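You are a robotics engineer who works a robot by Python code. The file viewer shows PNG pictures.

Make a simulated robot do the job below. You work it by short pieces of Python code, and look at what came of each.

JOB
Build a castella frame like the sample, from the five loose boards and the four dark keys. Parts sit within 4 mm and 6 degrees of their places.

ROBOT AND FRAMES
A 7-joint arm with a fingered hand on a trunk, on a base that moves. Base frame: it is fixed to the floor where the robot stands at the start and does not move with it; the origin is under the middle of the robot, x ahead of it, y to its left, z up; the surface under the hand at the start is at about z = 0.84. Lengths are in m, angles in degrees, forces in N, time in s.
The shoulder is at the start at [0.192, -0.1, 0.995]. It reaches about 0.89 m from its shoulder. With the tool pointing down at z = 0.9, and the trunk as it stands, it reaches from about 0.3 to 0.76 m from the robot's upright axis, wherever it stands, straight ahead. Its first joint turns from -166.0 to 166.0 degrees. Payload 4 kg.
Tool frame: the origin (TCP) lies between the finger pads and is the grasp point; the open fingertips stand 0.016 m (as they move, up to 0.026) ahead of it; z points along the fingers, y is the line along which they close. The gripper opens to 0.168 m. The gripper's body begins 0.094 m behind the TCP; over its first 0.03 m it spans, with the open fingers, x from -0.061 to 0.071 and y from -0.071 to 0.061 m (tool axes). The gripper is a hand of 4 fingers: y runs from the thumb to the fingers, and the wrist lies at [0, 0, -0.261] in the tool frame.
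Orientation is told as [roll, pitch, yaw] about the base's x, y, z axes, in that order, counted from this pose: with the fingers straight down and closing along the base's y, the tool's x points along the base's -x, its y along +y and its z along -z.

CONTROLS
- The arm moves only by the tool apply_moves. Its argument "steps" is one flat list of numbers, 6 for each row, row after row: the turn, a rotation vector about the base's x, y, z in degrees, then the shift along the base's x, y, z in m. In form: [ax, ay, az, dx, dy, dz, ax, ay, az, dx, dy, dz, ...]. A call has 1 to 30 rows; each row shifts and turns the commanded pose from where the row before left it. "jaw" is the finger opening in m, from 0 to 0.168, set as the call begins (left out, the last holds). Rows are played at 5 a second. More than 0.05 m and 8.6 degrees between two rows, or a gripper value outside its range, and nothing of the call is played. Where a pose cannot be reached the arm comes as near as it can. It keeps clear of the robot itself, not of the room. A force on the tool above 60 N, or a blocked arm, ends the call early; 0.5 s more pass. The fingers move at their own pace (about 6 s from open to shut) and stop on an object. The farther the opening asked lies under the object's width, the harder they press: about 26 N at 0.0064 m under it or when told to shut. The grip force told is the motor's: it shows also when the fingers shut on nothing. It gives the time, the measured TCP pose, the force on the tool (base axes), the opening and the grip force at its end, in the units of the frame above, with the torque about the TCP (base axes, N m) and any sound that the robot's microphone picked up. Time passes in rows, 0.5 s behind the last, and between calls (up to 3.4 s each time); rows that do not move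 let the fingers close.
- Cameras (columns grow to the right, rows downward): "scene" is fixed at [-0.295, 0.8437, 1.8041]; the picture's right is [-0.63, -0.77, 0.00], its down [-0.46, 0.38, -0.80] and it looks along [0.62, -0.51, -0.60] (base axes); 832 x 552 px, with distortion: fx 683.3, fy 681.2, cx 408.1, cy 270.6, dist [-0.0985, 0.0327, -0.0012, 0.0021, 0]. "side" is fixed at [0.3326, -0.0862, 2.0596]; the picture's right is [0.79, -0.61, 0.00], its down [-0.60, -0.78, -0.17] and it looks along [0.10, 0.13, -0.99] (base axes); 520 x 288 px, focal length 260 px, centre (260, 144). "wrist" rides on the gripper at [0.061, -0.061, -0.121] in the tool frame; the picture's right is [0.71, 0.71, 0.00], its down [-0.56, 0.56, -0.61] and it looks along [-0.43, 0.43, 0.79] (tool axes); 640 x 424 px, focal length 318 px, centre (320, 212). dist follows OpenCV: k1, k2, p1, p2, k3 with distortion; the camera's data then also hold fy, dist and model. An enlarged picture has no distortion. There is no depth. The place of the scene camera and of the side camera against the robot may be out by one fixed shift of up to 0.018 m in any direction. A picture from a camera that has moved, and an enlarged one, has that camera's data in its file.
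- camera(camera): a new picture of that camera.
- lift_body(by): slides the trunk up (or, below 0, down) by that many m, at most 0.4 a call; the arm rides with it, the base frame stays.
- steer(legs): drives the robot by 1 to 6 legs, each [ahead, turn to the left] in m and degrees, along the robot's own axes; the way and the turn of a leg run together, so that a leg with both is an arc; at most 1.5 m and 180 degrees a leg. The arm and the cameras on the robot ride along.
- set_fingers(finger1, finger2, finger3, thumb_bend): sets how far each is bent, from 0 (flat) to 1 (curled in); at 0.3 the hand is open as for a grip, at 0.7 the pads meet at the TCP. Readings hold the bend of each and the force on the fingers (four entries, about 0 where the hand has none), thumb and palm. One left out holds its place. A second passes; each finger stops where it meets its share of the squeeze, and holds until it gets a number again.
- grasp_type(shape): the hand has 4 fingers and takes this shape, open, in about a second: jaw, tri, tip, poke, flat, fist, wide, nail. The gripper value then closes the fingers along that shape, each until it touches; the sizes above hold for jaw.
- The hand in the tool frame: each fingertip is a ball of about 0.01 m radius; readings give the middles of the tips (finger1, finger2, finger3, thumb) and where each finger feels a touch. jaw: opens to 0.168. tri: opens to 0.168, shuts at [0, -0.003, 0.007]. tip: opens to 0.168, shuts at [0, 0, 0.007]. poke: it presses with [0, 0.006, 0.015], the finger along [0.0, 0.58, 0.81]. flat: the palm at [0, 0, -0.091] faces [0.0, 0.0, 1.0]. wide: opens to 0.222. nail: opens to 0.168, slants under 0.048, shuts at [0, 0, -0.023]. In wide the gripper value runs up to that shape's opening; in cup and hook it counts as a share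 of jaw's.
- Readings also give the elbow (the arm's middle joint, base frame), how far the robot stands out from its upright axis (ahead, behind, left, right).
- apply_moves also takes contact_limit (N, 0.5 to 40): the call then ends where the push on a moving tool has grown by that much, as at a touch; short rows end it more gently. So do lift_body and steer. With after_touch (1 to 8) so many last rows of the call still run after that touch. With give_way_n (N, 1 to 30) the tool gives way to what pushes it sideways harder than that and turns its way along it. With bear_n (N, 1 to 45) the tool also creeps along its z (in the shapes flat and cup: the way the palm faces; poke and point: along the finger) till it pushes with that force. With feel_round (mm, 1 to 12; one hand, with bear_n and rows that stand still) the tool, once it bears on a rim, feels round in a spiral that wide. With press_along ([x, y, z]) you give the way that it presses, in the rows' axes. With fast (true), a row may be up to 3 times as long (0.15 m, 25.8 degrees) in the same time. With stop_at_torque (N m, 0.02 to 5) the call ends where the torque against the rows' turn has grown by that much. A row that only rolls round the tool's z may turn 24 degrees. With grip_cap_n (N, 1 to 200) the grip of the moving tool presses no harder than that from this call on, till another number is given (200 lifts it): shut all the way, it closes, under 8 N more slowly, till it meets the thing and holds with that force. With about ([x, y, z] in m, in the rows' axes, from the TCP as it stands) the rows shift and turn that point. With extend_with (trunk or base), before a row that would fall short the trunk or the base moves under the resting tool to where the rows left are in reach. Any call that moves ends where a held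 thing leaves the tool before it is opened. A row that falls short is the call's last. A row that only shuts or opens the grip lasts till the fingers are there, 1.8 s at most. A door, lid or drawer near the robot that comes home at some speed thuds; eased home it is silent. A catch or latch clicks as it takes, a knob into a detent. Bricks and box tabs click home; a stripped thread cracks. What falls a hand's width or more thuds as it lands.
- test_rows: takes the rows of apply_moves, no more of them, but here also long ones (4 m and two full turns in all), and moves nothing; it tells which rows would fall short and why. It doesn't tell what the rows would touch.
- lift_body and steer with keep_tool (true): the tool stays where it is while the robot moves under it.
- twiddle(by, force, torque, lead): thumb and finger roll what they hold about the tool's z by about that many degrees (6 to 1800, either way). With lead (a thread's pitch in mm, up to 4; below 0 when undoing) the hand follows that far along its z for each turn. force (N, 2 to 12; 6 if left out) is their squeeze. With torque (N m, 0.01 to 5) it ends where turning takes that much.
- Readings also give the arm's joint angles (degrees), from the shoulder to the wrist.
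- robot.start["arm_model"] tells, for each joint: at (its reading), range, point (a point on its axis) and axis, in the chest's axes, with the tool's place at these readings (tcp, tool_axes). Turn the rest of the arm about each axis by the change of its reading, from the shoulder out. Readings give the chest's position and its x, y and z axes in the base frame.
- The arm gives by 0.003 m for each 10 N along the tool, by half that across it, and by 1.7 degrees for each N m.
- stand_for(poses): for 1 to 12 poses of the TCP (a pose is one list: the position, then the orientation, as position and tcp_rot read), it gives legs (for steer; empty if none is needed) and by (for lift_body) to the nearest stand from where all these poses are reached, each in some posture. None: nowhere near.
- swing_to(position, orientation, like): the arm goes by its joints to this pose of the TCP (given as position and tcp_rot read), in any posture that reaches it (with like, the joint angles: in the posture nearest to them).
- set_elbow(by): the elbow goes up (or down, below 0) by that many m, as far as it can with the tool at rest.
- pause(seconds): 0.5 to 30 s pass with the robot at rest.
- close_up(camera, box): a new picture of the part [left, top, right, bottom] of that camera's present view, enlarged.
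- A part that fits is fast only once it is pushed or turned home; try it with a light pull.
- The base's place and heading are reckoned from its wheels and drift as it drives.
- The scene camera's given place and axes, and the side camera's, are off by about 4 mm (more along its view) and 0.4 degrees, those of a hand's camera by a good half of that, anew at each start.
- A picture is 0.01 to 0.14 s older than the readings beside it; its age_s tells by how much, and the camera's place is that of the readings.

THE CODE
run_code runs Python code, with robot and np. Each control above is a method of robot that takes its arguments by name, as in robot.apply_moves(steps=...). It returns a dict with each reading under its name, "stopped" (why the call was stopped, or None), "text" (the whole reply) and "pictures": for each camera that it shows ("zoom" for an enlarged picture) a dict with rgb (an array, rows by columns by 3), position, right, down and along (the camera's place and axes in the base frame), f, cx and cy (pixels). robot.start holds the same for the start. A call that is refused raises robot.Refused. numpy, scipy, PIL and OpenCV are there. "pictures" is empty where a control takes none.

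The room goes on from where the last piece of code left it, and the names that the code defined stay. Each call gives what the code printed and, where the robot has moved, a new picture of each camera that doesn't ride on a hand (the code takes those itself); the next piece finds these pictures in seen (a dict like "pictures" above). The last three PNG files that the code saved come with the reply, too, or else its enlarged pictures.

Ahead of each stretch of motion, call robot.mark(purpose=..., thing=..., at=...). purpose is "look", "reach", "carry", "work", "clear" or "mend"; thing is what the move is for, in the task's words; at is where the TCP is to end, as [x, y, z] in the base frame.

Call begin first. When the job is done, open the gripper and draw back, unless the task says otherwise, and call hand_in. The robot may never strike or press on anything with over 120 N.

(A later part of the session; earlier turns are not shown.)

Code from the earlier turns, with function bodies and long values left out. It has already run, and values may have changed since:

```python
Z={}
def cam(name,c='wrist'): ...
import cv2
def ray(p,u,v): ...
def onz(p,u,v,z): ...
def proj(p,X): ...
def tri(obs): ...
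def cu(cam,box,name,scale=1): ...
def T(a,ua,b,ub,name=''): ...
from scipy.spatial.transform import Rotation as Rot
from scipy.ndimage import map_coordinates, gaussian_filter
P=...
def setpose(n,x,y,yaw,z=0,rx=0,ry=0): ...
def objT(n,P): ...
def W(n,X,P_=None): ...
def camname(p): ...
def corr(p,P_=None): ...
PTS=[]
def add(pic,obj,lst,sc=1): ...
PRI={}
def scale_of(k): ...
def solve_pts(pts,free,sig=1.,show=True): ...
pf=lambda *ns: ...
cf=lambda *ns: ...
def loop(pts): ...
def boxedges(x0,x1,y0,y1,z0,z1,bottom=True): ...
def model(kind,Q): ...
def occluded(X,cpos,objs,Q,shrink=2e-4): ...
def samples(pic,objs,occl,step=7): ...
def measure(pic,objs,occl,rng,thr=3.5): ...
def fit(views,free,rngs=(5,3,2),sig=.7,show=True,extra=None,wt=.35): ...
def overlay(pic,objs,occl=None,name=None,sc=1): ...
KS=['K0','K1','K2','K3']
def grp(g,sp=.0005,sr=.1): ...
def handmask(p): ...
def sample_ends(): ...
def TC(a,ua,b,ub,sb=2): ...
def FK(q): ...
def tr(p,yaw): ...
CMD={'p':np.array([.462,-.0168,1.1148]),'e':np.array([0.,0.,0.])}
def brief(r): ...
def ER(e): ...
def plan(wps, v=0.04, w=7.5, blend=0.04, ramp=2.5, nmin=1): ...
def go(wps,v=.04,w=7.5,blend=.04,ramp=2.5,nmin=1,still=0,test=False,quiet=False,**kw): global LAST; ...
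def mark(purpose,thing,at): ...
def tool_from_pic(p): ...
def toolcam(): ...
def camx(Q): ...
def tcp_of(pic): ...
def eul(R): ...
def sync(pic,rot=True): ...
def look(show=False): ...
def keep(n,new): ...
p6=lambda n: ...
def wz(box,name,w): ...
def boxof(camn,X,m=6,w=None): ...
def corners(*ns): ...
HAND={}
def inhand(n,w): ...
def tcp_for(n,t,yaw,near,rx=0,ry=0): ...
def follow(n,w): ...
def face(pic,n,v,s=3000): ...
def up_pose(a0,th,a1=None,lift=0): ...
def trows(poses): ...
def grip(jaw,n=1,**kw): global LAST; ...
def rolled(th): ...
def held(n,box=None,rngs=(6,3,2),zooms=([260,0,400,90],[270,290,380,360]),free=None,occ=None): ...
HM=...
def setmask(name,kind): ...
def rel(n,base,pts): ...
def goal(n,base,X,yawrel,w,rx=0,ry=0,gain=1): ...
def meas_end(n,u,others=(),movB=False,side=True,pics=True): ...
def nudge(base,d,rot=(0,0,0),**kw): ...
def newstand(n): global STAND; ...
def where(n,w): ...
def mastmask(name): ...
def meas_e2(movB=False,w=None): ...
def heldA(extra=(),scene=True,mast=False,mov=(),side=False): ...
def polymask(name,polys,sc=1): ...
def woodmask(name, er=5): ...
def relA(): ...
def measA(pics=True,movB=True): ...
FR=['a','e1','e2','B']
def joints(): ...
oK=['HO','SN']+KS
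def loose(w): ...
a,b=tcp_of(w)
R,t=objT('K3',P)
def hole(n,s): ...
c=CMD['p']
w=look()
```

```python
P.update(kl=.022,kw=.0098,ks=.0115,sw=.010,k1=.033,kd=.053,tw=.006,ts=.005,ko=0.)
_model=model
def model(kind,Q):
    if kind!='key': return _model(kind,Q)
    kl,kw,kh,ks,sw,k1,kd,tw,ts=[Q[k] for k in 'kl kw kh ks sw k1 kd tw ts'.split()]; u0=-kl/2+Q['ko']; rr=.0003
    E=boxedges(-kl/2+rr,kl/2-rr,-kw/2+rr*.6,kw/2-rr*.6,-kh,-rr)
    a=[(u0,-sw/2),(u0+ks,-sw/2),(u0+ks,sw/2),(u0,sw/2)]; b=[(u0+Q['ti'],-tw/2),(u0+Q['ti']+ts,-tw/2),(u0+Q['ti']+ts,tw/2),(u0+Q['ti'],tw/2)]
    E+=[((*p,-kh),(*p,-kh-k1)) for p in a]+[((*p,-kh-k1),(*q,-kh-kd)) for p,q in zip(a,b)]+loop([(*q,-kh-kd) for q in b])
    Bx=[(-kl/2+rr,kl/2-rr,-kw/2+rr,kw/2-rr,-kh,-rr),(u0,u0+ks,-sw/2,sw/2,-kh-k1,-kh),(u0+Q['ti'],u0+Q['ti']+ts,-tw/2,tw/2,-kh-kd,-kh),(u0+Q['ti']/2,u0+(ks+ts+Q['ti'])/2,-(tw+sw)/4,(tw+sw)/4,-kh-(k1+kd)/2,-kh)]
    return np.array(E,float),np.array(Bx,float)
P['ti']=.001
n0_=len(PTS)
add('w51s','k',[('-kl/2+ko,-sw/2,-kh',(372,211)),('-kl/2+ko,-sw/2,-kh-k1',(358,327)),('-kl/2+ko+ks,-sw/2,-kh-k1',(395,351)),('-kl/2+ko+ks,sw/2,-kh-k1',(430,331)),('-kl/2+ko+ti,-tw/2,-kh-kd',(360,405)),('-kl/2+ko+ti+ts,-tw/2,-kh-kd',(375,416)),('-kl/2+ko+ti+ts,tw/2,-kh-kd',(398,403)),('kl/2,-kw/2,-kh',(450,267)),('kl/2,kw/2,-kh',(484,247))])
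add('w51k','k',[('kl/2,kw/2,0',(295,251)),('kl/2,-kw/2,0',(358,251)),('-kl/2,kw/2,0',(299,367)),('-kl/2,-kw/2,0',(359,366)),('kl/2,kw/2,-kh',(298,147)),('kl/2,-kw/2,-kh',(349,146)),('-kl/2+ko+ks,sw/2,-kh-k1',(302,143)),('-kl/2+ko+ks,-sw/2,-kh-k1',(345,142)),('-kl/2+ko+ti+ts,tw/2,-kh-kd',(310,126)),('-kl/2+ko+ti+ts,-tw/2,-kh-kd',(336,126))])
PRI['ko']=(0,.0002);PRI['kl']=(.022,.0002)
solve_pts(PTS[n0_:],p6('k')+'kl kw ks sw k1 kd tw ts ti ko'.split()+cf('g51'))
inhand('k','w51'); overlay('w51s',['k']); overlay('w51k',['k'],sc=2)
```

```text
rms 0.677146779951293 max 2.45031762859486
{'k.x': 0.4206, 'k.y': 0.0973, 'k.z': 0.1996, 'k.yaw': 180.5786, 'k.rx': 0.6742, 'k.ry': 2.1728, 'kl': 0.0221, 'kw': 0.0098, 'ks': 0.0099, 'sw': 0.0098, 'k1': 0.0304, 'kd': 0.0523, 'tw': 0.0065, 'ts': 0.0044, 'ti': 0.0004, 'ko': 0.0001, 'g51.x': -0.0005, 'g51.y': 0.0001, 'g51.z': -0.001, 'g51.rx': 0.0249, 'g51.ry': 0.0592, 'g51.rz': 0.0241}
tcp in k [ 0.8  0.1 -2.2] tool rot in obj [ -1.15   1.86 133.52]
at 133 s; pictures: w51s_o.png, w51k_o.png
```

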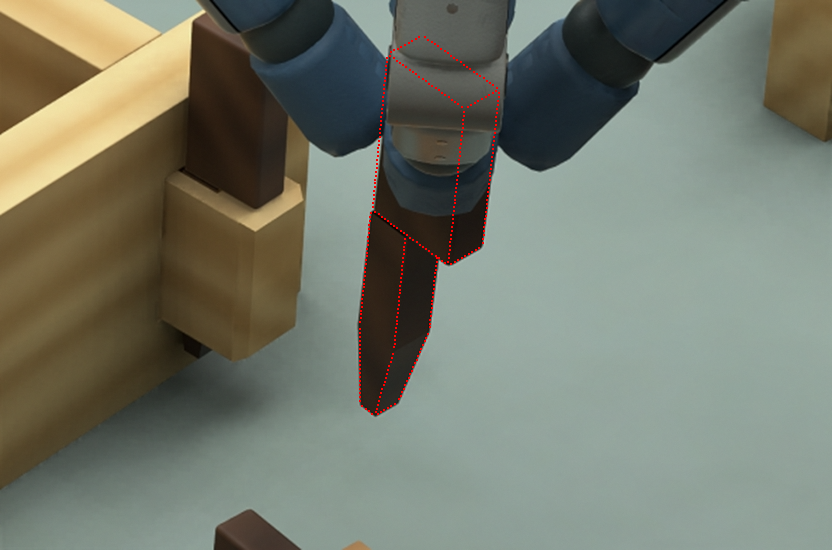

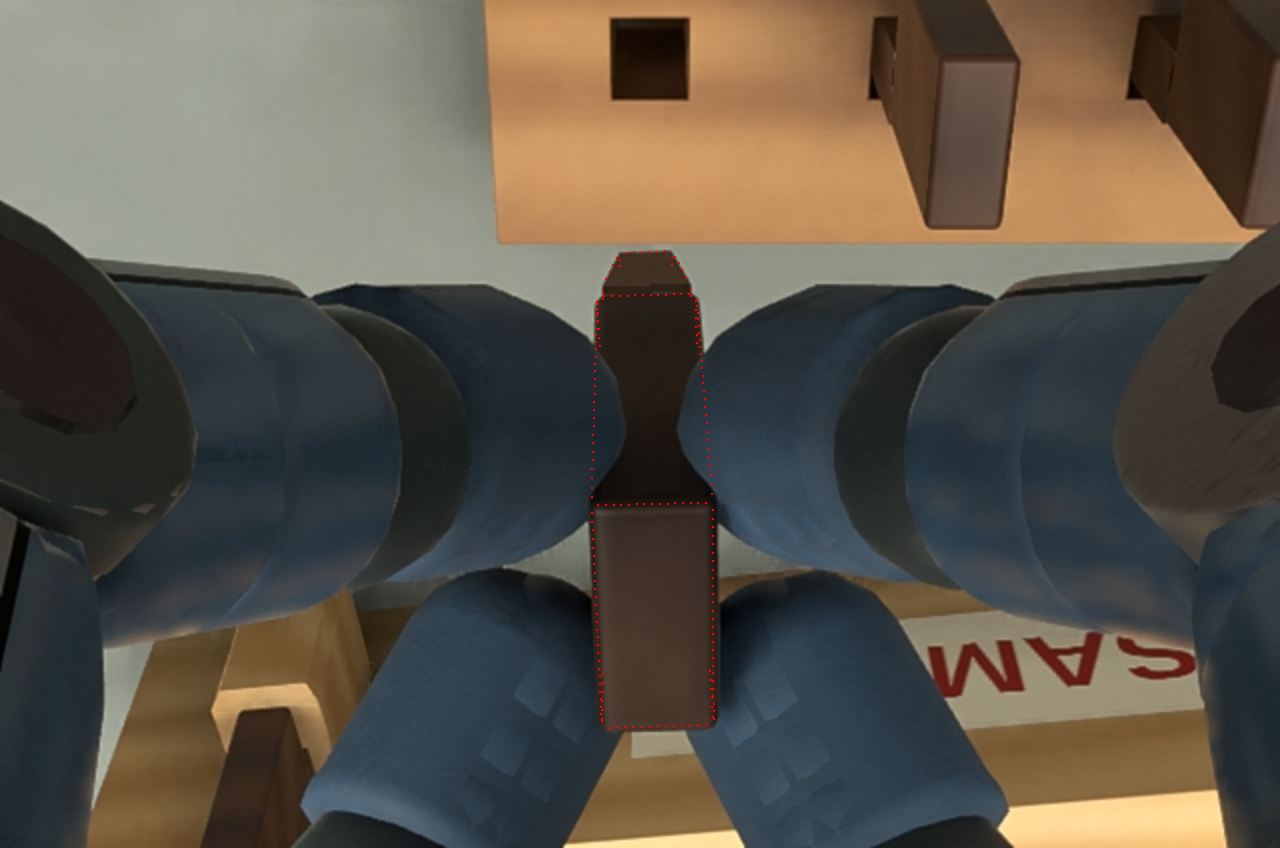

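```python
HM['key']=[[(0,848),(50,848),(60,760),(118,635),(300,295),(335,250),(375,236),(440,266),(600,280),(636,315),(634,345),(618,362),(575,388),(618,380),(622,436),(633,445),(580,540),(530,660),(522,768),(560,755),(625,690),(752,655),(715,550),(657,445),(668,436),(672,385),(710,380),(672,365),(654,340),(660,305),(695,278),(840,270),(895,238),(940,245),(962,290),(1008,320),(1168,650),(1250,800),(1250,848)]]
def darkmask(name,er=6):
    p=Z[name]; im=gaussian_filter(p['rgb'].astype(float),(1,1,0)); r,g,b=im[...,0],im[...,1],im[...,2]
    key=(r<95)&(r>=b+2)&(r>=g-1); blue=(b>r+22)&(b>g+8); grey=(np.abs(r-g)<14)&(r>=g-1)&(r-b<25)&(r>75)
    wood=(r>1.32*b)&(g>.68*r)&(r>g)&(r>40)
    k=np.ones((2*er+1,2*er+1),np.uint8); op=lambda m:cv2.morphologyEx(m.astype(np.uint8),cv2.MORPH_OPEN,np.ones((5,5),np.uint8))
    p['mask']=(cv2.dilate(op(key|wood),k)==0)|(cv2.dilate(op(blue)|op(grey),k)>0)
setmask('w51k','key'); darkmask('w51s')
for k_,s_k in(('ks',.0003),('sw',.0002),('k1',.002),('kd',.001),('tw',.0004),('ts',.0005),('ti',.0004),('kw',.0002)): PRI[k_]=(P[k_],s_k)
fit([('w51k',['k'],['k']),('w51s',['k'],['k'])],p6('k')+'kl kw ks sw k1 kd tw ts ti'.split()+cf('g51'),rngs=(3,2),sig=1)
inhand('k','w51')
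def keygoal(n,s,gap,tipz,near):
    X=W(n,[s*(.095+gap+P['kl']/2),0,tipz+P['kh']+P['kd']]); return tcp_for('k',X,P[n+'.yaw']+(180 if s<0 else 0),near)
p,e=keygoal('e1',-1,.008,.069,-43); print(p,e)
BI=np.array([.0014,.0026,.001])
r=go([(np.r_[p[:2]+BI[:2]+[-.003,0],1.036],e),(p+BI,e)],v=.032,ramp=4,blend=.03)
w=look(); follow('k',w); oF=FR+['k']
overlay(w,oF,sc=2); wz([255,85,395,215],w+'k',w); overlay(w+'k',oF); cu('scene',boxof('scene',[CMD['p']+[0,0,-.13],CMD['p']],10),w+'s'); overlay(w+'s',oF)
```

```text
n 118 med px 0.3
k.x=420.4(0.7), k.y=97.1(0.6), k.z=199.1(0.6), k.yaw=180.34(0.69), k.rx=0.93(0.25), k.ry=2.85(0.51), kl=22.0(0.2), kw=9.8(0.1), ks=10.0(0.2), sw=9.9(0.2), k1=30.5(1.3), kd=52.6(0.6), tw=6.5(0.4), ts=4.6(0.4), ti=0.5(0.4), g51.x=-0.3(0.4), g51.y=-0.1(0.5), g51.z=-0.2(0.5), g51.rx=-0.01(0.10), g51.ry=0.05(0.09), g51.rz=-0.01(0.10)
tcp in k [ 0.5  0.3 -1. ] tool rot in obj [ -1.48   2.49 133.72]
[ 0.3412 -0.1973  1.0001] [ -1.4769   2.4867 -43.8218]
t 136.6 stop None pos [0.3394, -0.1958, 1.0009] rot [-1.6, 2.2, -43.8] F [-0.3, 0.2, 0.1] T [-0.04, 0.03, -0.02] gap 0.018 grip 8.7
  cmd [ 0.3426 -0.1947  1.0011] [ -1.4769   2.4867 -43.8218] q [68.7, -45.1, -10.8, 129.7, 1.6, 63.7, -71.4] base [0.0014, 0.0568, -0.1] chest [-0.0, 0.0615, 1.104]
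  tips [[0.0172, 0.0003, 0.0052], [0.0, 0.0169, 0.0065], [-0.0167, -0.0002, 0.0059], [-0.0003, -0.0175, 0.006]] ff [6.6, 6.4, 5.4, 0.1, 7.3, 0.0]
   {'touch': [[0.0118, -0.0059, 0.0055], [-0.0039, 0.011, 0.0058], [-0.0112, 0.0037, 0.0064], [0.0038, -0.0118, 0.0064]], "joints allow a turn about the tool's z of": [280.0, -100.0]}
w52 tcp [ 0.339  -0.1948  0.9999] [ -1.53   2.31 -43.8 ] minus cmd [-3.6 -0.1 -1.2]
at 137 s; pictures: scene, side, w52k_o.png, w52s.png, w52s_o.png
```

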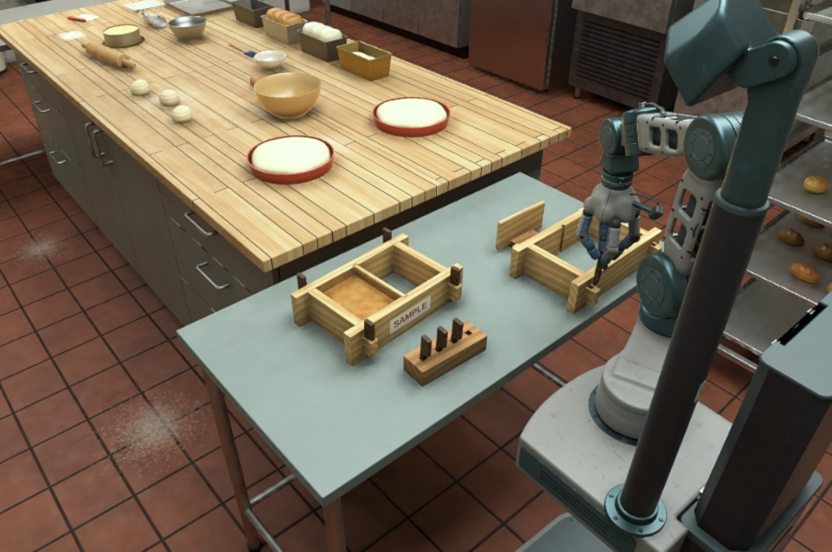

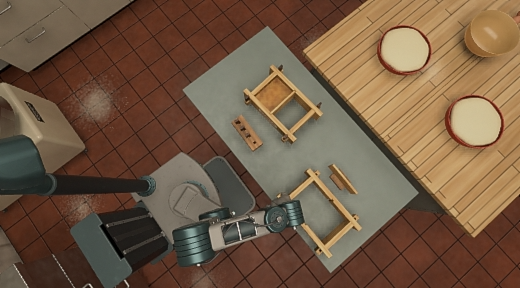

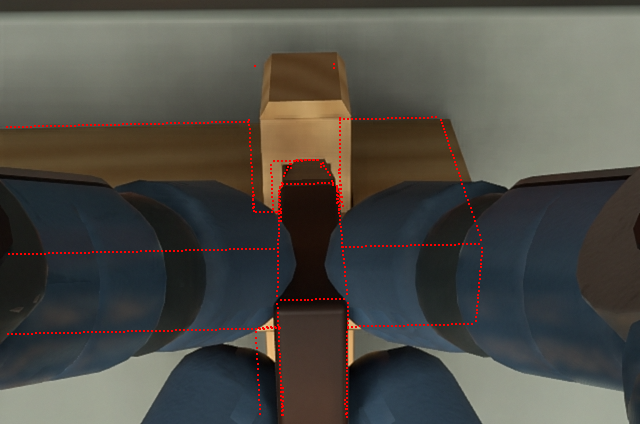

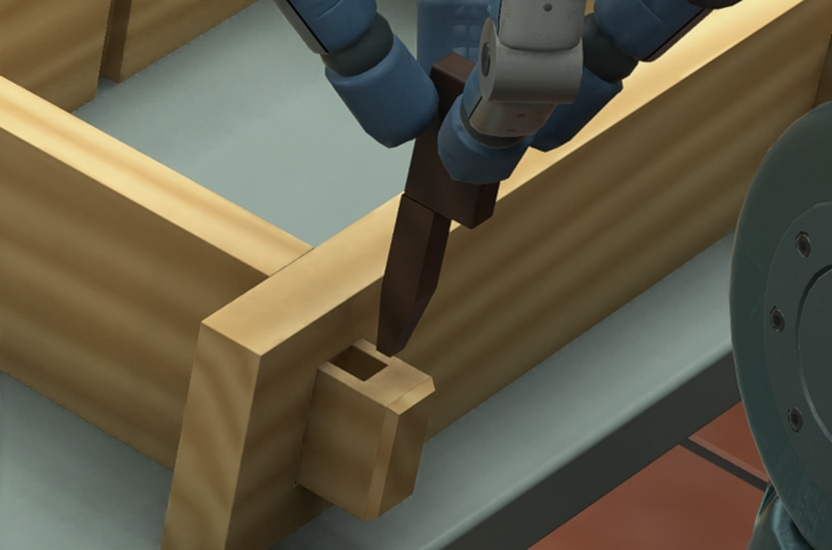

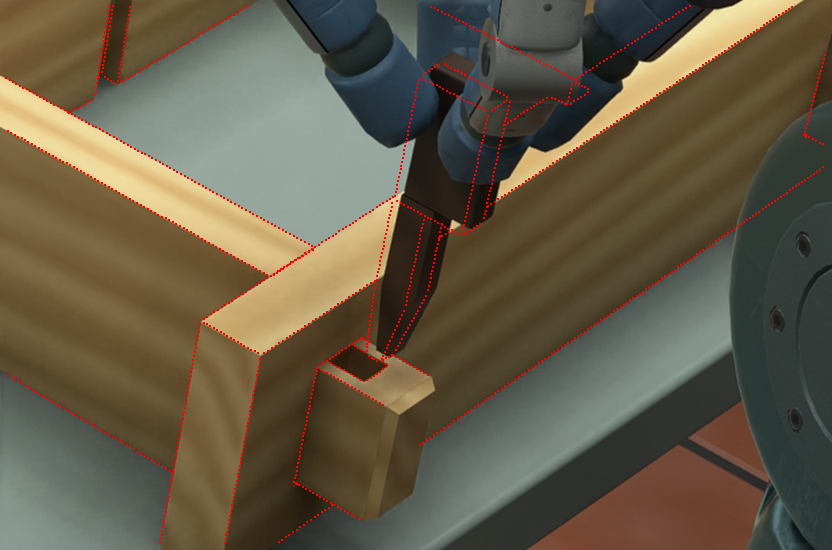

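```python
def handprior(n,w,sp=.0006,sr=.5):
    Rh,th=HAND[n]
    def f(Q):
        c=corr(Z[w],Q); ct=corr(toolcam(),Q); Rc=np.stack([c['right'],c['down'],c['along']],1); Rt=Rc@np.stack([ct['right'],ct['down'],ct['along']],1).T; a=c['position']-Rt@ct['position']
        R,t=objT(n,Q); return list((Rt.T@(t-a)-th)/sp)+list(Rot.from_matrix((Rt@Rh).T@R).as_rotvec(degrees=True)/sr)
    return f
def keyrel(n,s,k='k'):
    R,t=objT(n,P); S=np.array([s,s,1]); out=[]
    for z in(-P['kh']-P['kd'],-P['kh']-P['k1'],-P['kh']):
        q=(W(k,[-P['kl']/2,0,z])-t)@R*S; out.append([q[0]-.095,q[1],q[2]])
    out=np.array(out)*1000; Rk,_=objT(k,P); e=Rot.from_matrix((R*S).T@Rk).as_euler('xyz',degrees=True)
    print('gap/side/z at tip, knee, head:',np.round(out,1).tolist(),'rot',np.round(e,2)); return out,e
def measK(n,s,w=None,pics=True,mov=False):
    w=w or look(); follow('k',w); sd='a' if s<0 else 'B'; oF=FR+['k']
    wz([255,85,395,235],w+'k',w); wz([130,40,510,300],w+'j',w); cu('scene',boxof('scene',[W('k',[0,0,0]),W(n,[s*.1,0,.01])],10),w+'s')
    for k in('','k','j'): setmask(w+k,'key')
    darkmask(w+'s'); g=loose(w)
    fit([(w,FR,oF)],g,rngs=(6,3),sig=1.5,show=False); follow('k',w)
    fit([(w,FR,oF),(w+'j',FR,oF),(w+'k',FR,oF)],g,rngs=(5,3),sig=1.2,show=False); follow('k',w)
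    fit([(w,FR,oF),(w+'j',FR,oF),(w+'k',oF,oF),(w+'s',oF,oF)],g+p6('k'),rngs=(6,3,2),sig=1.,extra=handprior('k',w),show=[Z[w]['grp'][0]])
    inhand('k',w); print('tcp-cmd',np.round((tcp_of(w)[0]-CMD['p'])*1000,1)); keyrel(n,s)
    if pics: overlay(w+'k',oF,sc=2); overlay(w+'s',oF)
    return w
w=measK('e1',-1,w)
```

```text
n 926 med px 0.2
g52.x=-0.4(0.4), g52.y=-2.3(0.4), g52.z=0.1(0.4), g52.rx=-0.02(0.08), g52.ry=-0.02(0.08), g52.rz=0.02(0.06)
tcp in k [ 0.3  0.3 -1.5] tool rot in obj [ -1.31   2.42 133.8 ]
tcp-cmd [-4.  -2.4 -1.1]
gap/side/z at tip, knee, head: [[10.8, 0.2, 69.4], [10.8, 0.1, 91.5], [10.7, -0.1, 122.0]] rot [ 0.26 -0.06 -0.03]
at 137 s; pictures: w52s.png, w52k_o.png, w52s_o.png
```

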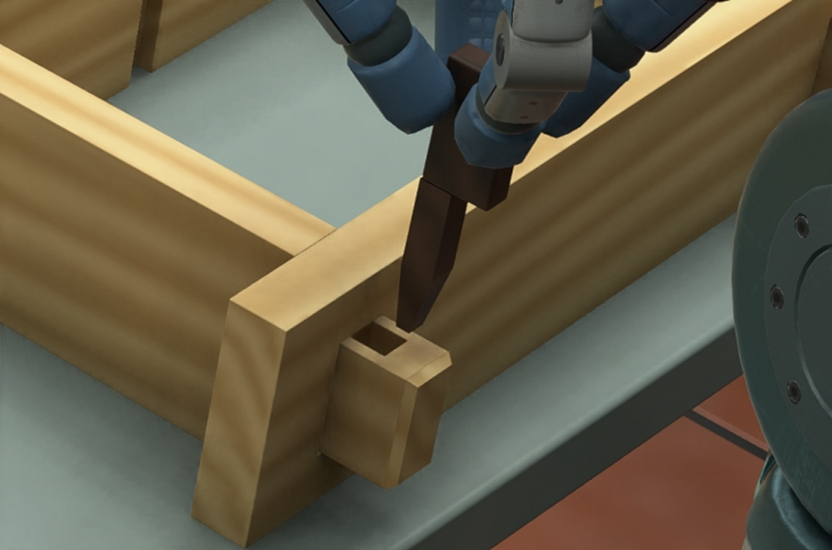

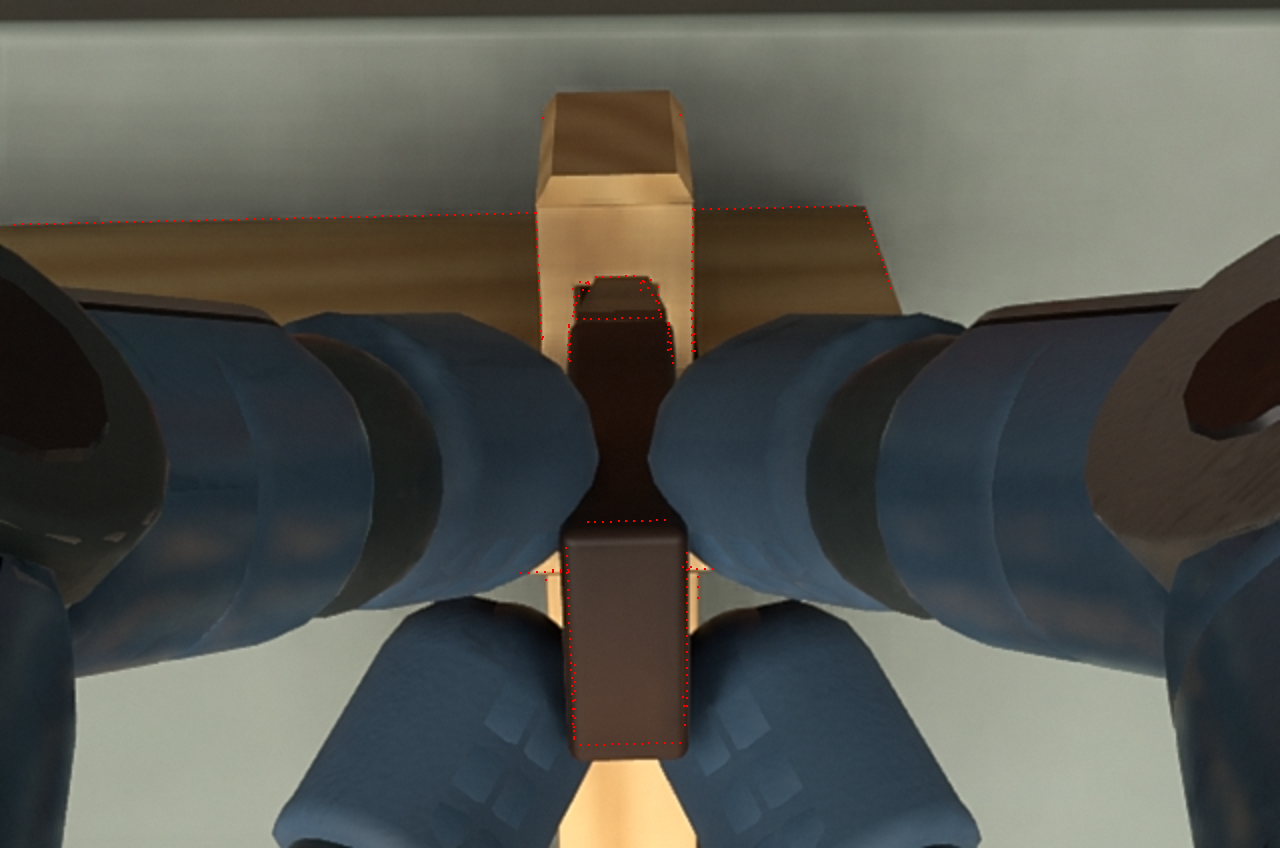

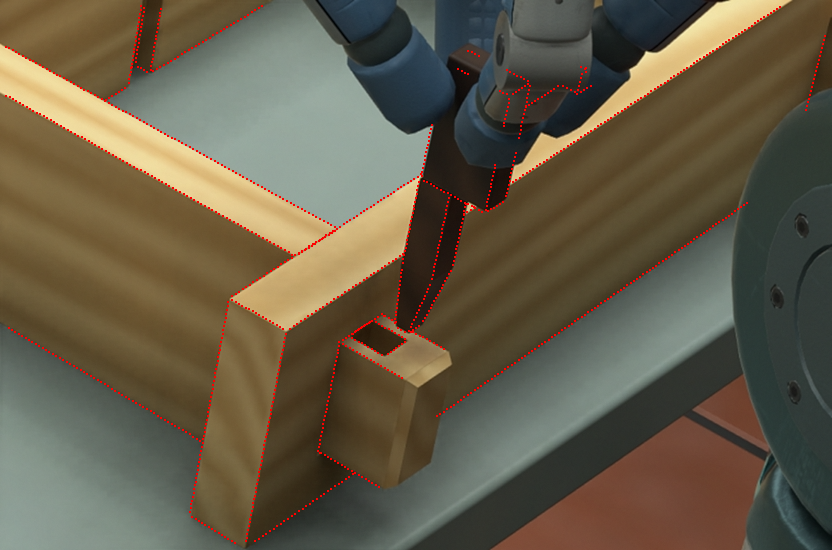

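```python
oK2=['HO','K0','K1','K2','K3']
PRI['kl']=(.022,.0005); setmask('w50','key')
VK=[('d5',oK2,oK2),('s6',oK2,oK2),('w47k',oK2,oK2),('w48k',oK2,oK2),('w48',oK2,oK2),('w51k',oK2[:4],oK2[:4]),('w50',oK2[:4],oK2[:4])]
fit(VK,['kh','kl','kw','ks','sw','ko']+[k+'.'+a for k in KS for a in 'xyz']+cf('g47','g48','g50','g51'),rngs=(5,3,2),sig=1)
overlay('d5',oK2,sc=2)
```

```text
n 1496 med px 0.28
kh=40.8(0.2), kl=21.9(0.1), kw=10.1(0.1), ks=9.5(0.2), sw=9.9(0.2), ko=-0.2(0.2), K0.x=422.1(0.2), K0.y=217.6(0.2), K0.z=99.7(0.3), K1.x=421.3(0.3), K1.y=177.8(0.2), K1.z=100.0(0.3), K2.x=421.3(0.1), K2.y=137.5(0.1), K2.z=99.6(0.2), K3.x=420.8(0.2), K3.y=97.3(0.1), K3.z=99.7(0.3), g47.x=-0.7(0.4), g47.y=0.5(0.4), g47.z=0.4(0.3), g47.rx=-0.03(0.10), g47.ry=0.02(0.08), g47.rz=0.10(0.07), g48.x=0.6(0.4), g48.y=1.0(0.3), g48.z=-0.4(0.3), g48.rx=-0.02(0.09), g48.ry=-0.01(0.10), g48.rz=0.05(0.09), g50.x=-0.2(0.3), g50.y=0.1(0.4), g50.z=0.2(0.4), g50.rx=0.03(0.09), g50.ry=0.02(0.08), g50.rz=-0.00(0.09), g51.x=-0.3(0.4), g51.y=0.4(0.3), g51.z=-0.2(0.4), g51.rx=0.07(0.07), g51.ry=0.09(0.07), g51.rz=0.06(0.09)
at 137 s; pictures: d5_o.png
```

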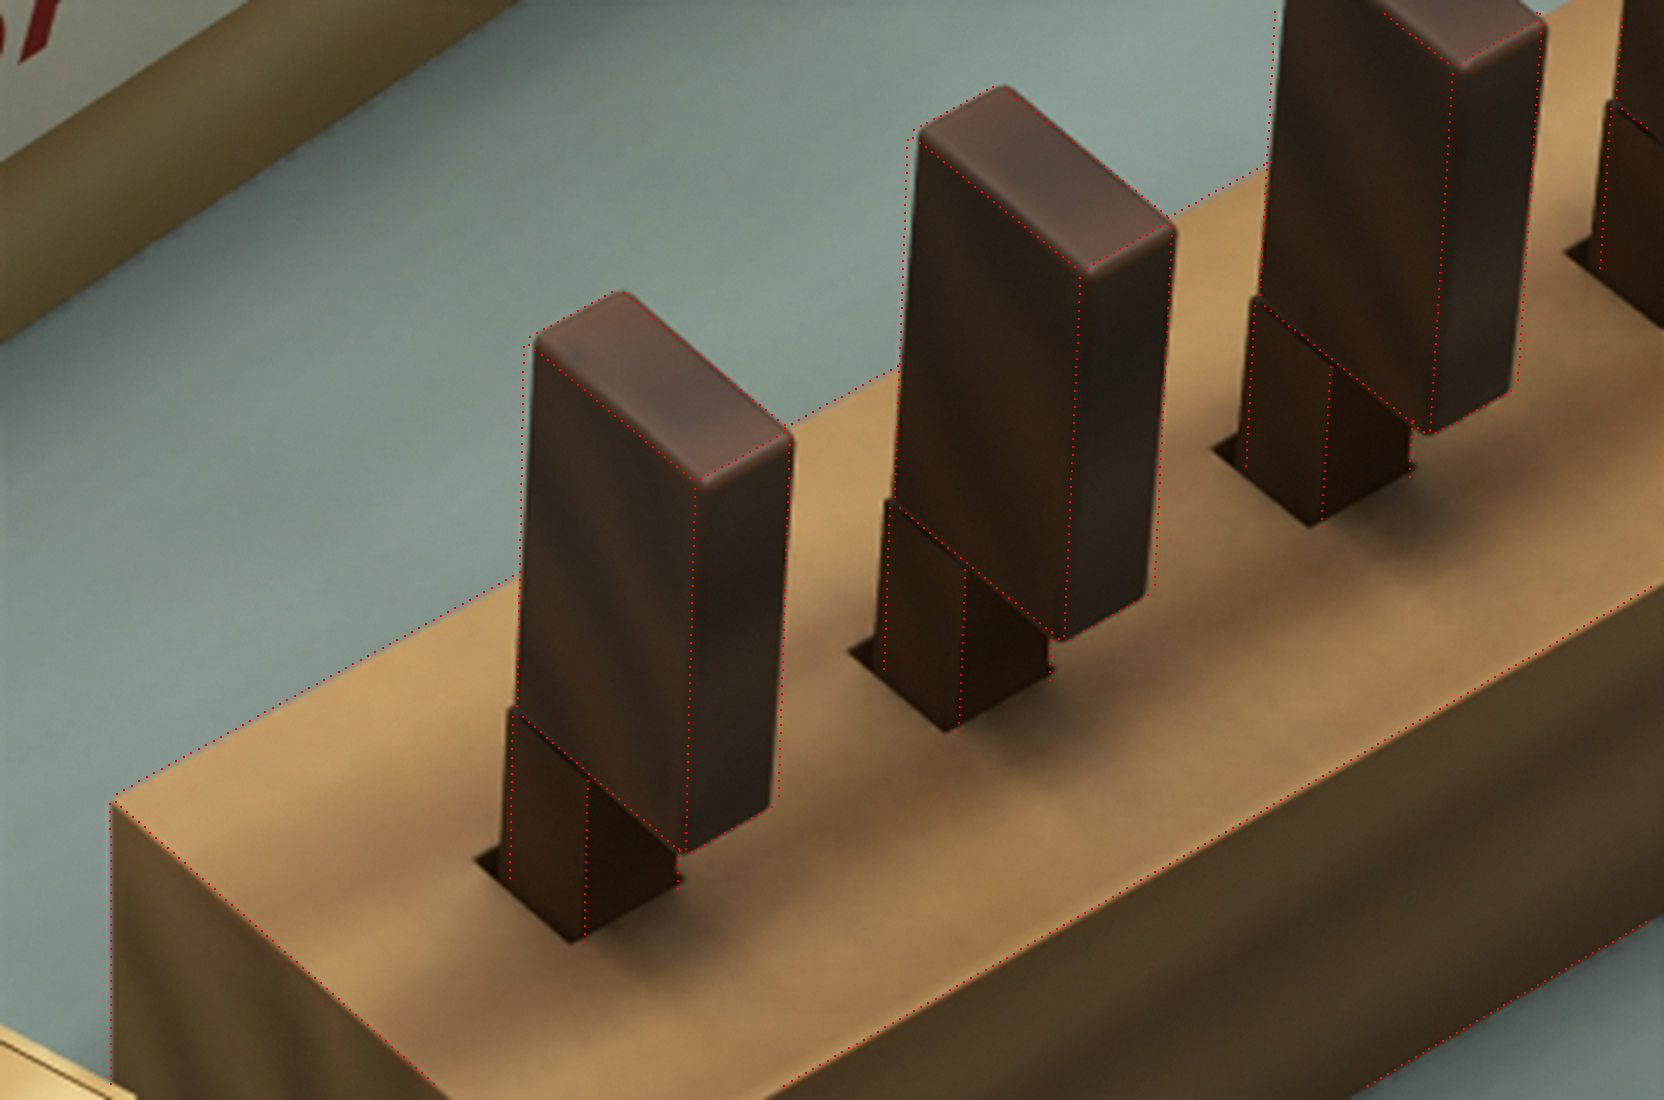

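```python
for k in KS: P[k+'.ry']=2.3; P[k+'.x']-=.0007; PRI[k+'.rx']=(0,.7); PRI[k+'.yaw']=(179.45,.7)
fit(VK,['kh','kl','kw','ks','sw','ko']+sum([p6(k) for k in KS],[])+cf('g47','g48','g50','g51'),rngs=(6,4,2),sig=1)
overlay('d5',oK2,sc=2)
Rh,th=HAND['k']; dk=P['kh']-.04; HAND['k']=(Rh,th+Rh@[0,0,dk])
w=measK('e1',-1,w)
```

```text
n 1828 med px 0.24
kh=42.0(0.2), kl=21.7(0.1), kw=9.9(0.1), ks=10.3(0.1), sw=10.0(0.2), ko=-0.1(0.1), K0.x=421.4(0.2), K0.y=217.5(0.2), K0.z=100.0(0.2), K0.yaw=179.27(0.43), K0.rx=-0.01(0.26), K0.ry=2.26(0.32), K1.x=420.8(0.2), K1.y=177.5(0.2), K1.z=100.2(0.3), K1.yaw=179.40(0.47), K1.rx=0.11(0.25), K1.ry=2.36(0.31), K2.x=420.5(0.2), K2.y=137.3(0.1), K2.z=100.1(0.2), K2.yaw=179.46(0.45), K2.rx=0.01(0.23), K2.ry=2.21(0.29), K3.x=420.2(0.2), K3.y=97.4(0.1), K3.z=100.3(0.3), K3.yaw=179.37(0.42), K3.rx=0.02(0.22), K3.ry=2.04(0.27), g47.x=-0.8(0.4), g47.y=0.4(0.4), g47.z=0.1(0.3), g47.rx=-0.03(0.10), g47.ry=-0.01(0.08), g47.rz=0.10(0.07), g48.x=0.4(0.3), g48.y=1.0(0.3), g48.z=-0.4(0.3), g48.rx=0.00(0.09), g48.ry=-0.03(0.09), g48.rz=0.04(0.08), g50.x=-0.2(0.3), g50.y=0.1(0.4), g50.z=0.3(0.4), g50.rx=0.03(0.09), g50.ry=0.02(0.08), g50.rz=-0.01(0.08), g51.x=-0.4(0.4), g51.y=0.3(0.3), g51.z=-0.3(0.5), g51.rx=0.06(0.08), g51.ry=0.07(0.07), g51.rz=0.06(0.09)
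n 968 med px 0.18
g52.x=-0.3(0.4), g52.y=-2.2(0.4), g52.z=-0.1(0.4), g52.rx=-0.04(0.08), g52.ry=-0.02(0.07), g52.rz=0.01(0.06)
tcp in k [ 0.3  0.3 -3.8] tool rot in obj [ -1.36   2.33 133.77]
tcp-cmd [-3.9 -2.3 -1.3]
gap/side/z at tip, knee, head: [[10.9, -0.0, 69.5], [10.8, -0.1, 91.7], [10.8, -0.2, 122.1]] rot [ 0.18 -0.09 -0.01]
at 137 s; pictures: w52s.png, w52k_o.png, w52s_o.png
```

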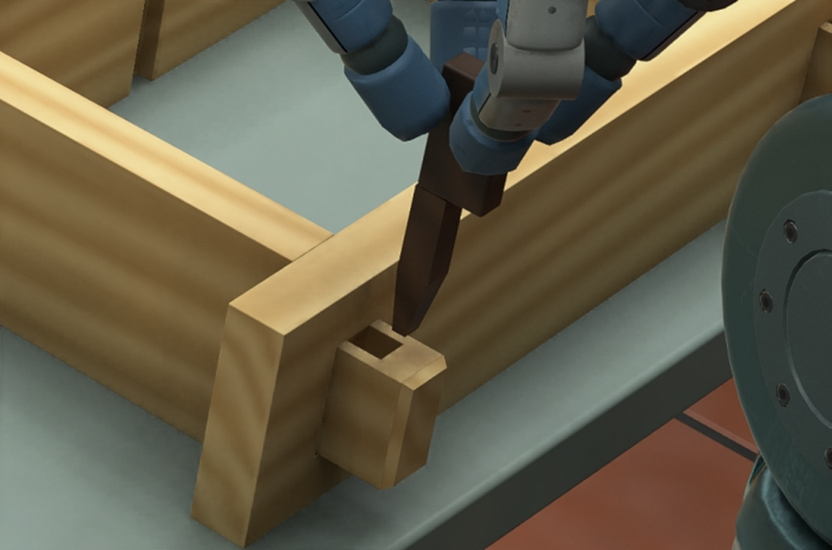

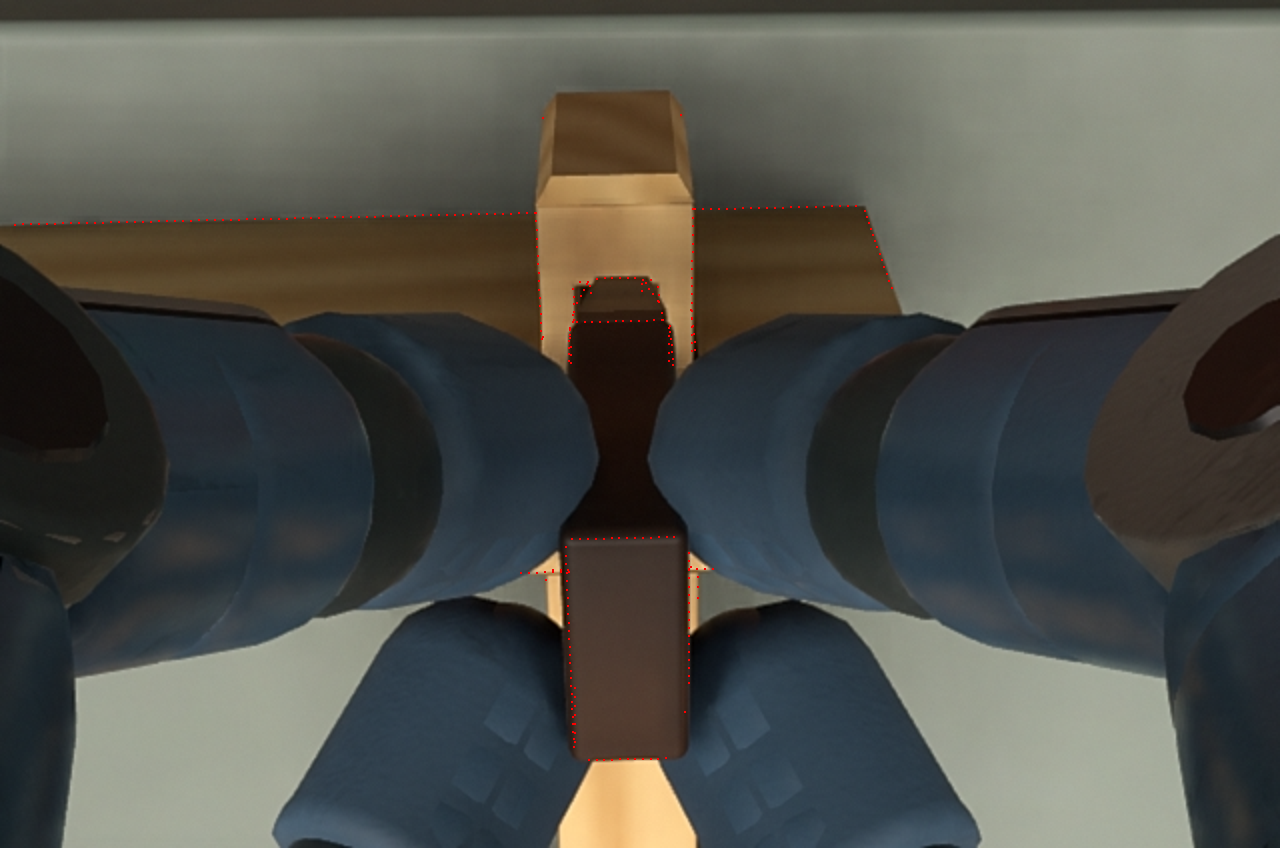

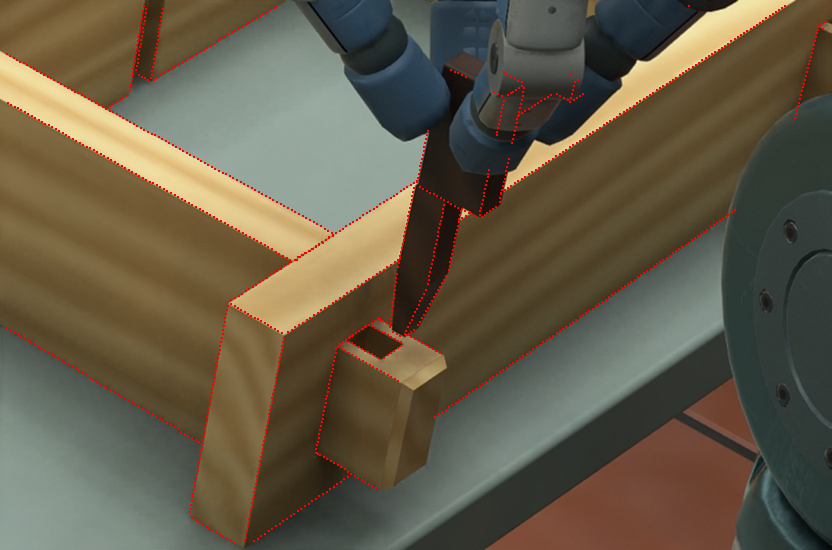

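```python
def kdelta(n,s,gap,tipz):
    out,e=keyrel(n,s); R,_=objT(n,P); S=np.array([s,s,1])
    return (R*S)@np.array([gap-out[1,0],-out[1,1],tipz-out[0,2]])/1000
c=CMD['p'].copy()
r=go([(c+kdelta('e1',-1,2.2,64),CMD['e']),(c+kdelta('e1',-1,1.7,47),CMD['e'])],v=.005,ramp=2,blend=.003)
w=measK('e1',-1)
```

```text
gap/side/z at tip, knee, head: [[10.9, -0.0, 69.5], [10.8, -0.1, 91.7], [10.8, -0.2, 122.1]] rot [ 0.18 -0.09 -0.01]
gap/side/z at tip, knee, head: [[10.9, -0.0, 69.5], [10.8, -0.1, 91.7], [10.8, -0.2, 122.1]] rot [ 0.18 -0.09 -0.01]
t 138.6 stop None pos [0.3508, -0.1968, 0.9761] rot [-1.6, 2.2, -43.8] F [-0.2, -0.1, 0.1] T [-0.01, 0.01, -0.01] gap 0.0179 grip 7.8
  cmd [ 0.3517 -0.1944  0.9786] [ -1.4769   2.4867 -43.8218] q [67.7, -44.4, -6.8, 130.9, 1.4, 58.5, -70.8] base [0.0014, 0.0568, -0.1] chest [0.0002, 0.0615, 1.104]
  tips [[0.0172, 0.0003, 0.0052], [0.0, 0.0169, 0.0065], [-0.0167, -0.0002, 0.0059], [-0.0003, -0.0175, 0.006]] ff [6.8, 6.3, 5.5, 0.0, 7.3, 0.1]
   {'touch': [[0.0112, -0.0048, 0.0061], [-0.0043, 0.0111, 0.006], [-0.0116, 0.0037, 0.0062], [0.0033, -0.0116, 0.0061]], "joints allow a turn about the tool's z of": [270.0, -100.0]}
w53 tcp [ 0.3504 -0.1974  0.9764] [ -1.63   2.23 -43.87] minus cmd [-1.2 -2.9 -2.2]
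n 932 med px 0.22
g53.x=-0.8(0.3), g53.y=-0.2(0.3), g53.z=-0.4(0.4), g53.rx=0.04(0.08), g53.ry=-0.03(0.08), g53.rz=0.07(0.06)
tcp in k [ 0.1  0.3 -4.2] tool rot in obj [ -1.38   2.2  133.79]
tcp-cmd [-2.  -2.9 -2.6]
gap/side/z at tip, knee, head: [[0.3, 0.7, 46.1], [0.2, 0.6, 68.3], [0.1, 0.5, 98.7]] rot [ 0.12 -0.17 -0.03]
at 139 s; pictures: scene, side, w53s.png, w53k_o.png, w53s_o.png
```

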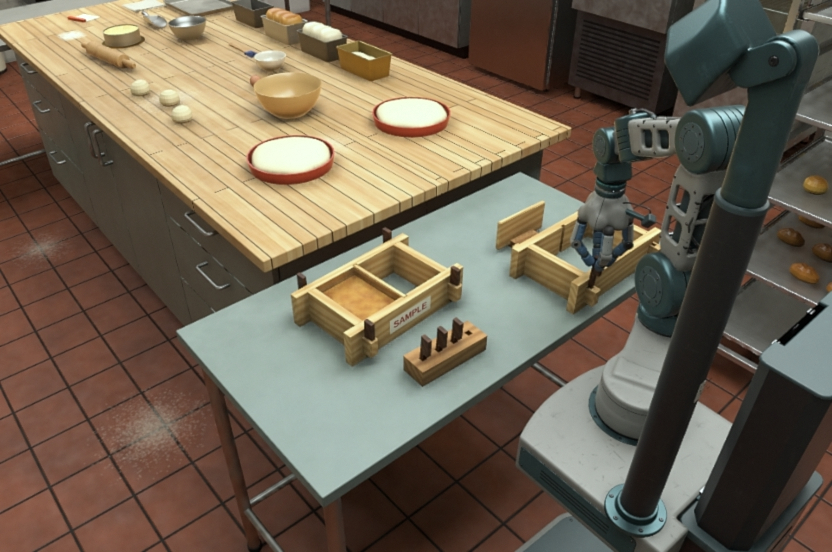

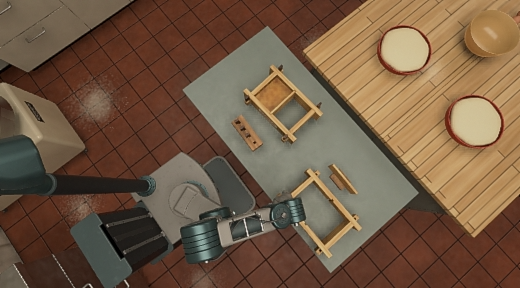

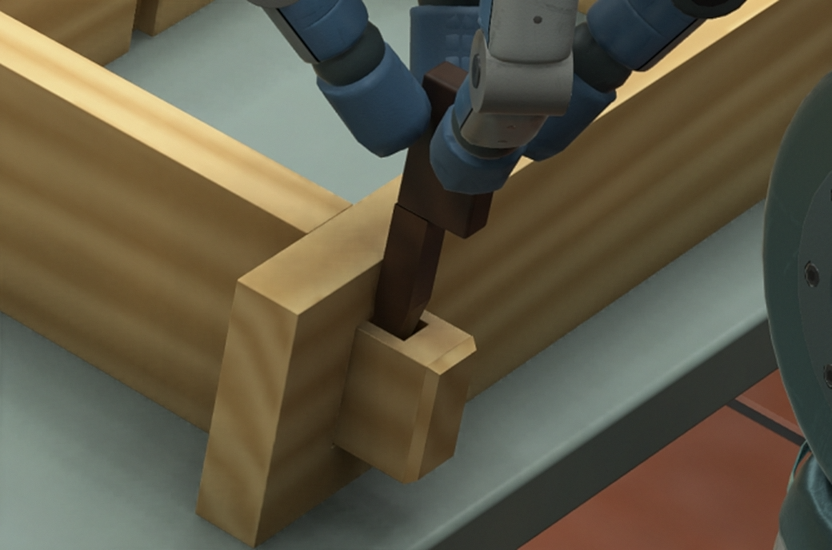

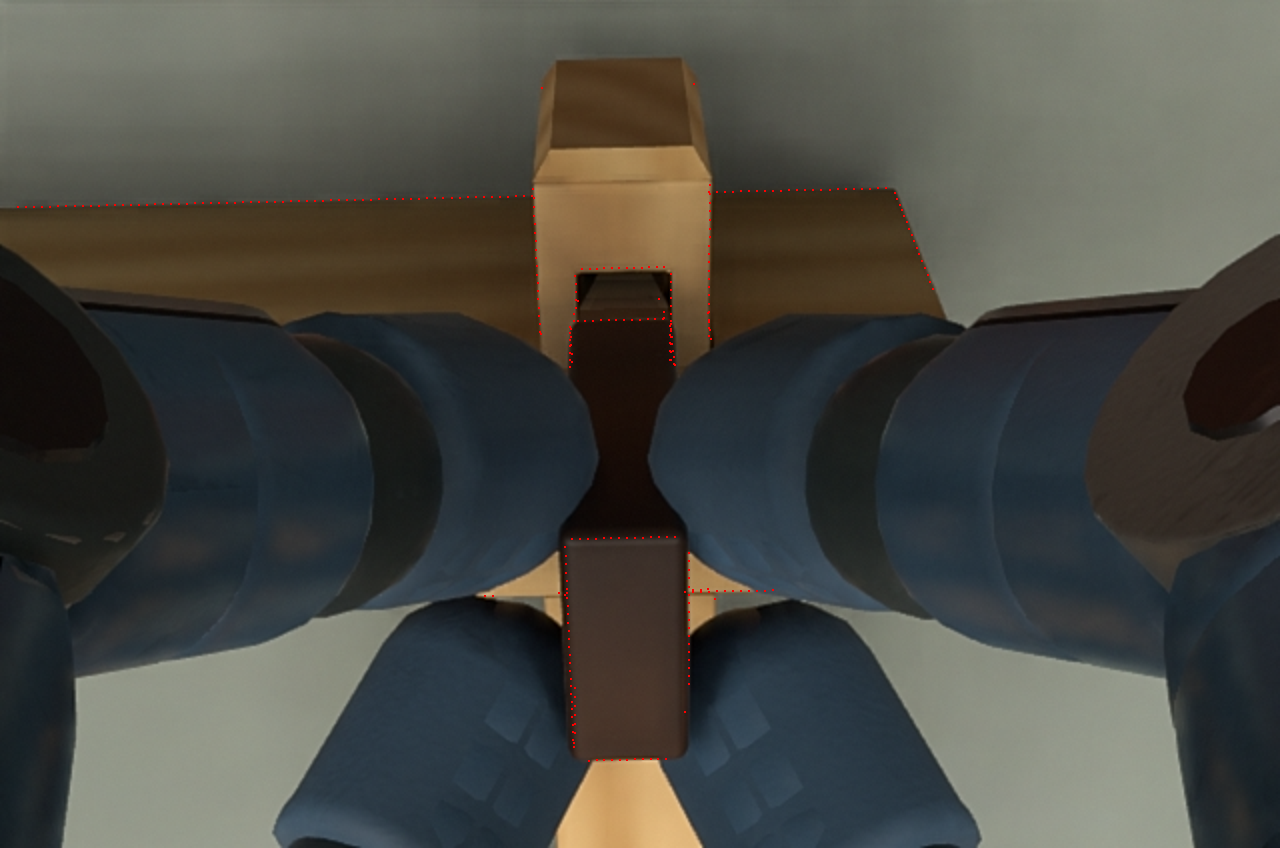

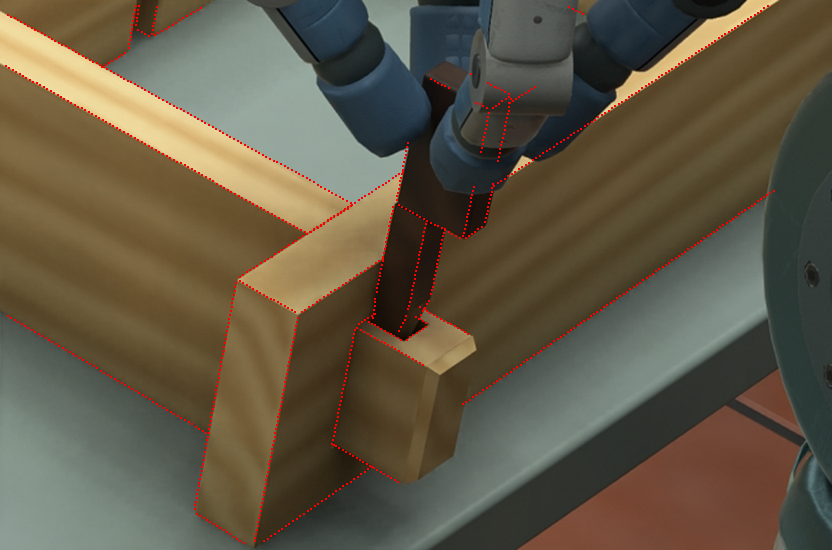

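```python
import inspect
print(CMD)
r=measK('e1',-1)
print(r)
```

```text
{'p': array([ 0.3517, -0.1944,  0.9786]), 'e': array([ -1.4769,   2.4867, -43.8218])}
w54 tcp [ 0.3504 -0.1974  0.9764] [ -1.63   2.23 -43.87] minus cmd [-1.2 -2.9 -2.2]
n 928 med px 0.19
g54.x=-0.8(0.3), g54.y=-0.1(0.3), g54.z=-0.6(0.4), g54.rx=0.01(0.08), g54.ry=-0.03(0.08), g54.rz=0.07(0.06)
tcp in k [-0.   0.3 -4.3] tool rot in obj [ -1.45   2.17 133.77]
tcp-cmd [-1.9 -2.9 -2.7]
gap/side/z at tip, knee, head: [[0.3, 0.5, 46.1], [0.2, 0.5, 68.2], [0.1, 0.5, 98.7]] rot [ 0.07 -0.14 -0.02]
w54
at 139 s; pictures: w54s.png, w54k_o.png, w54s_o.png
```

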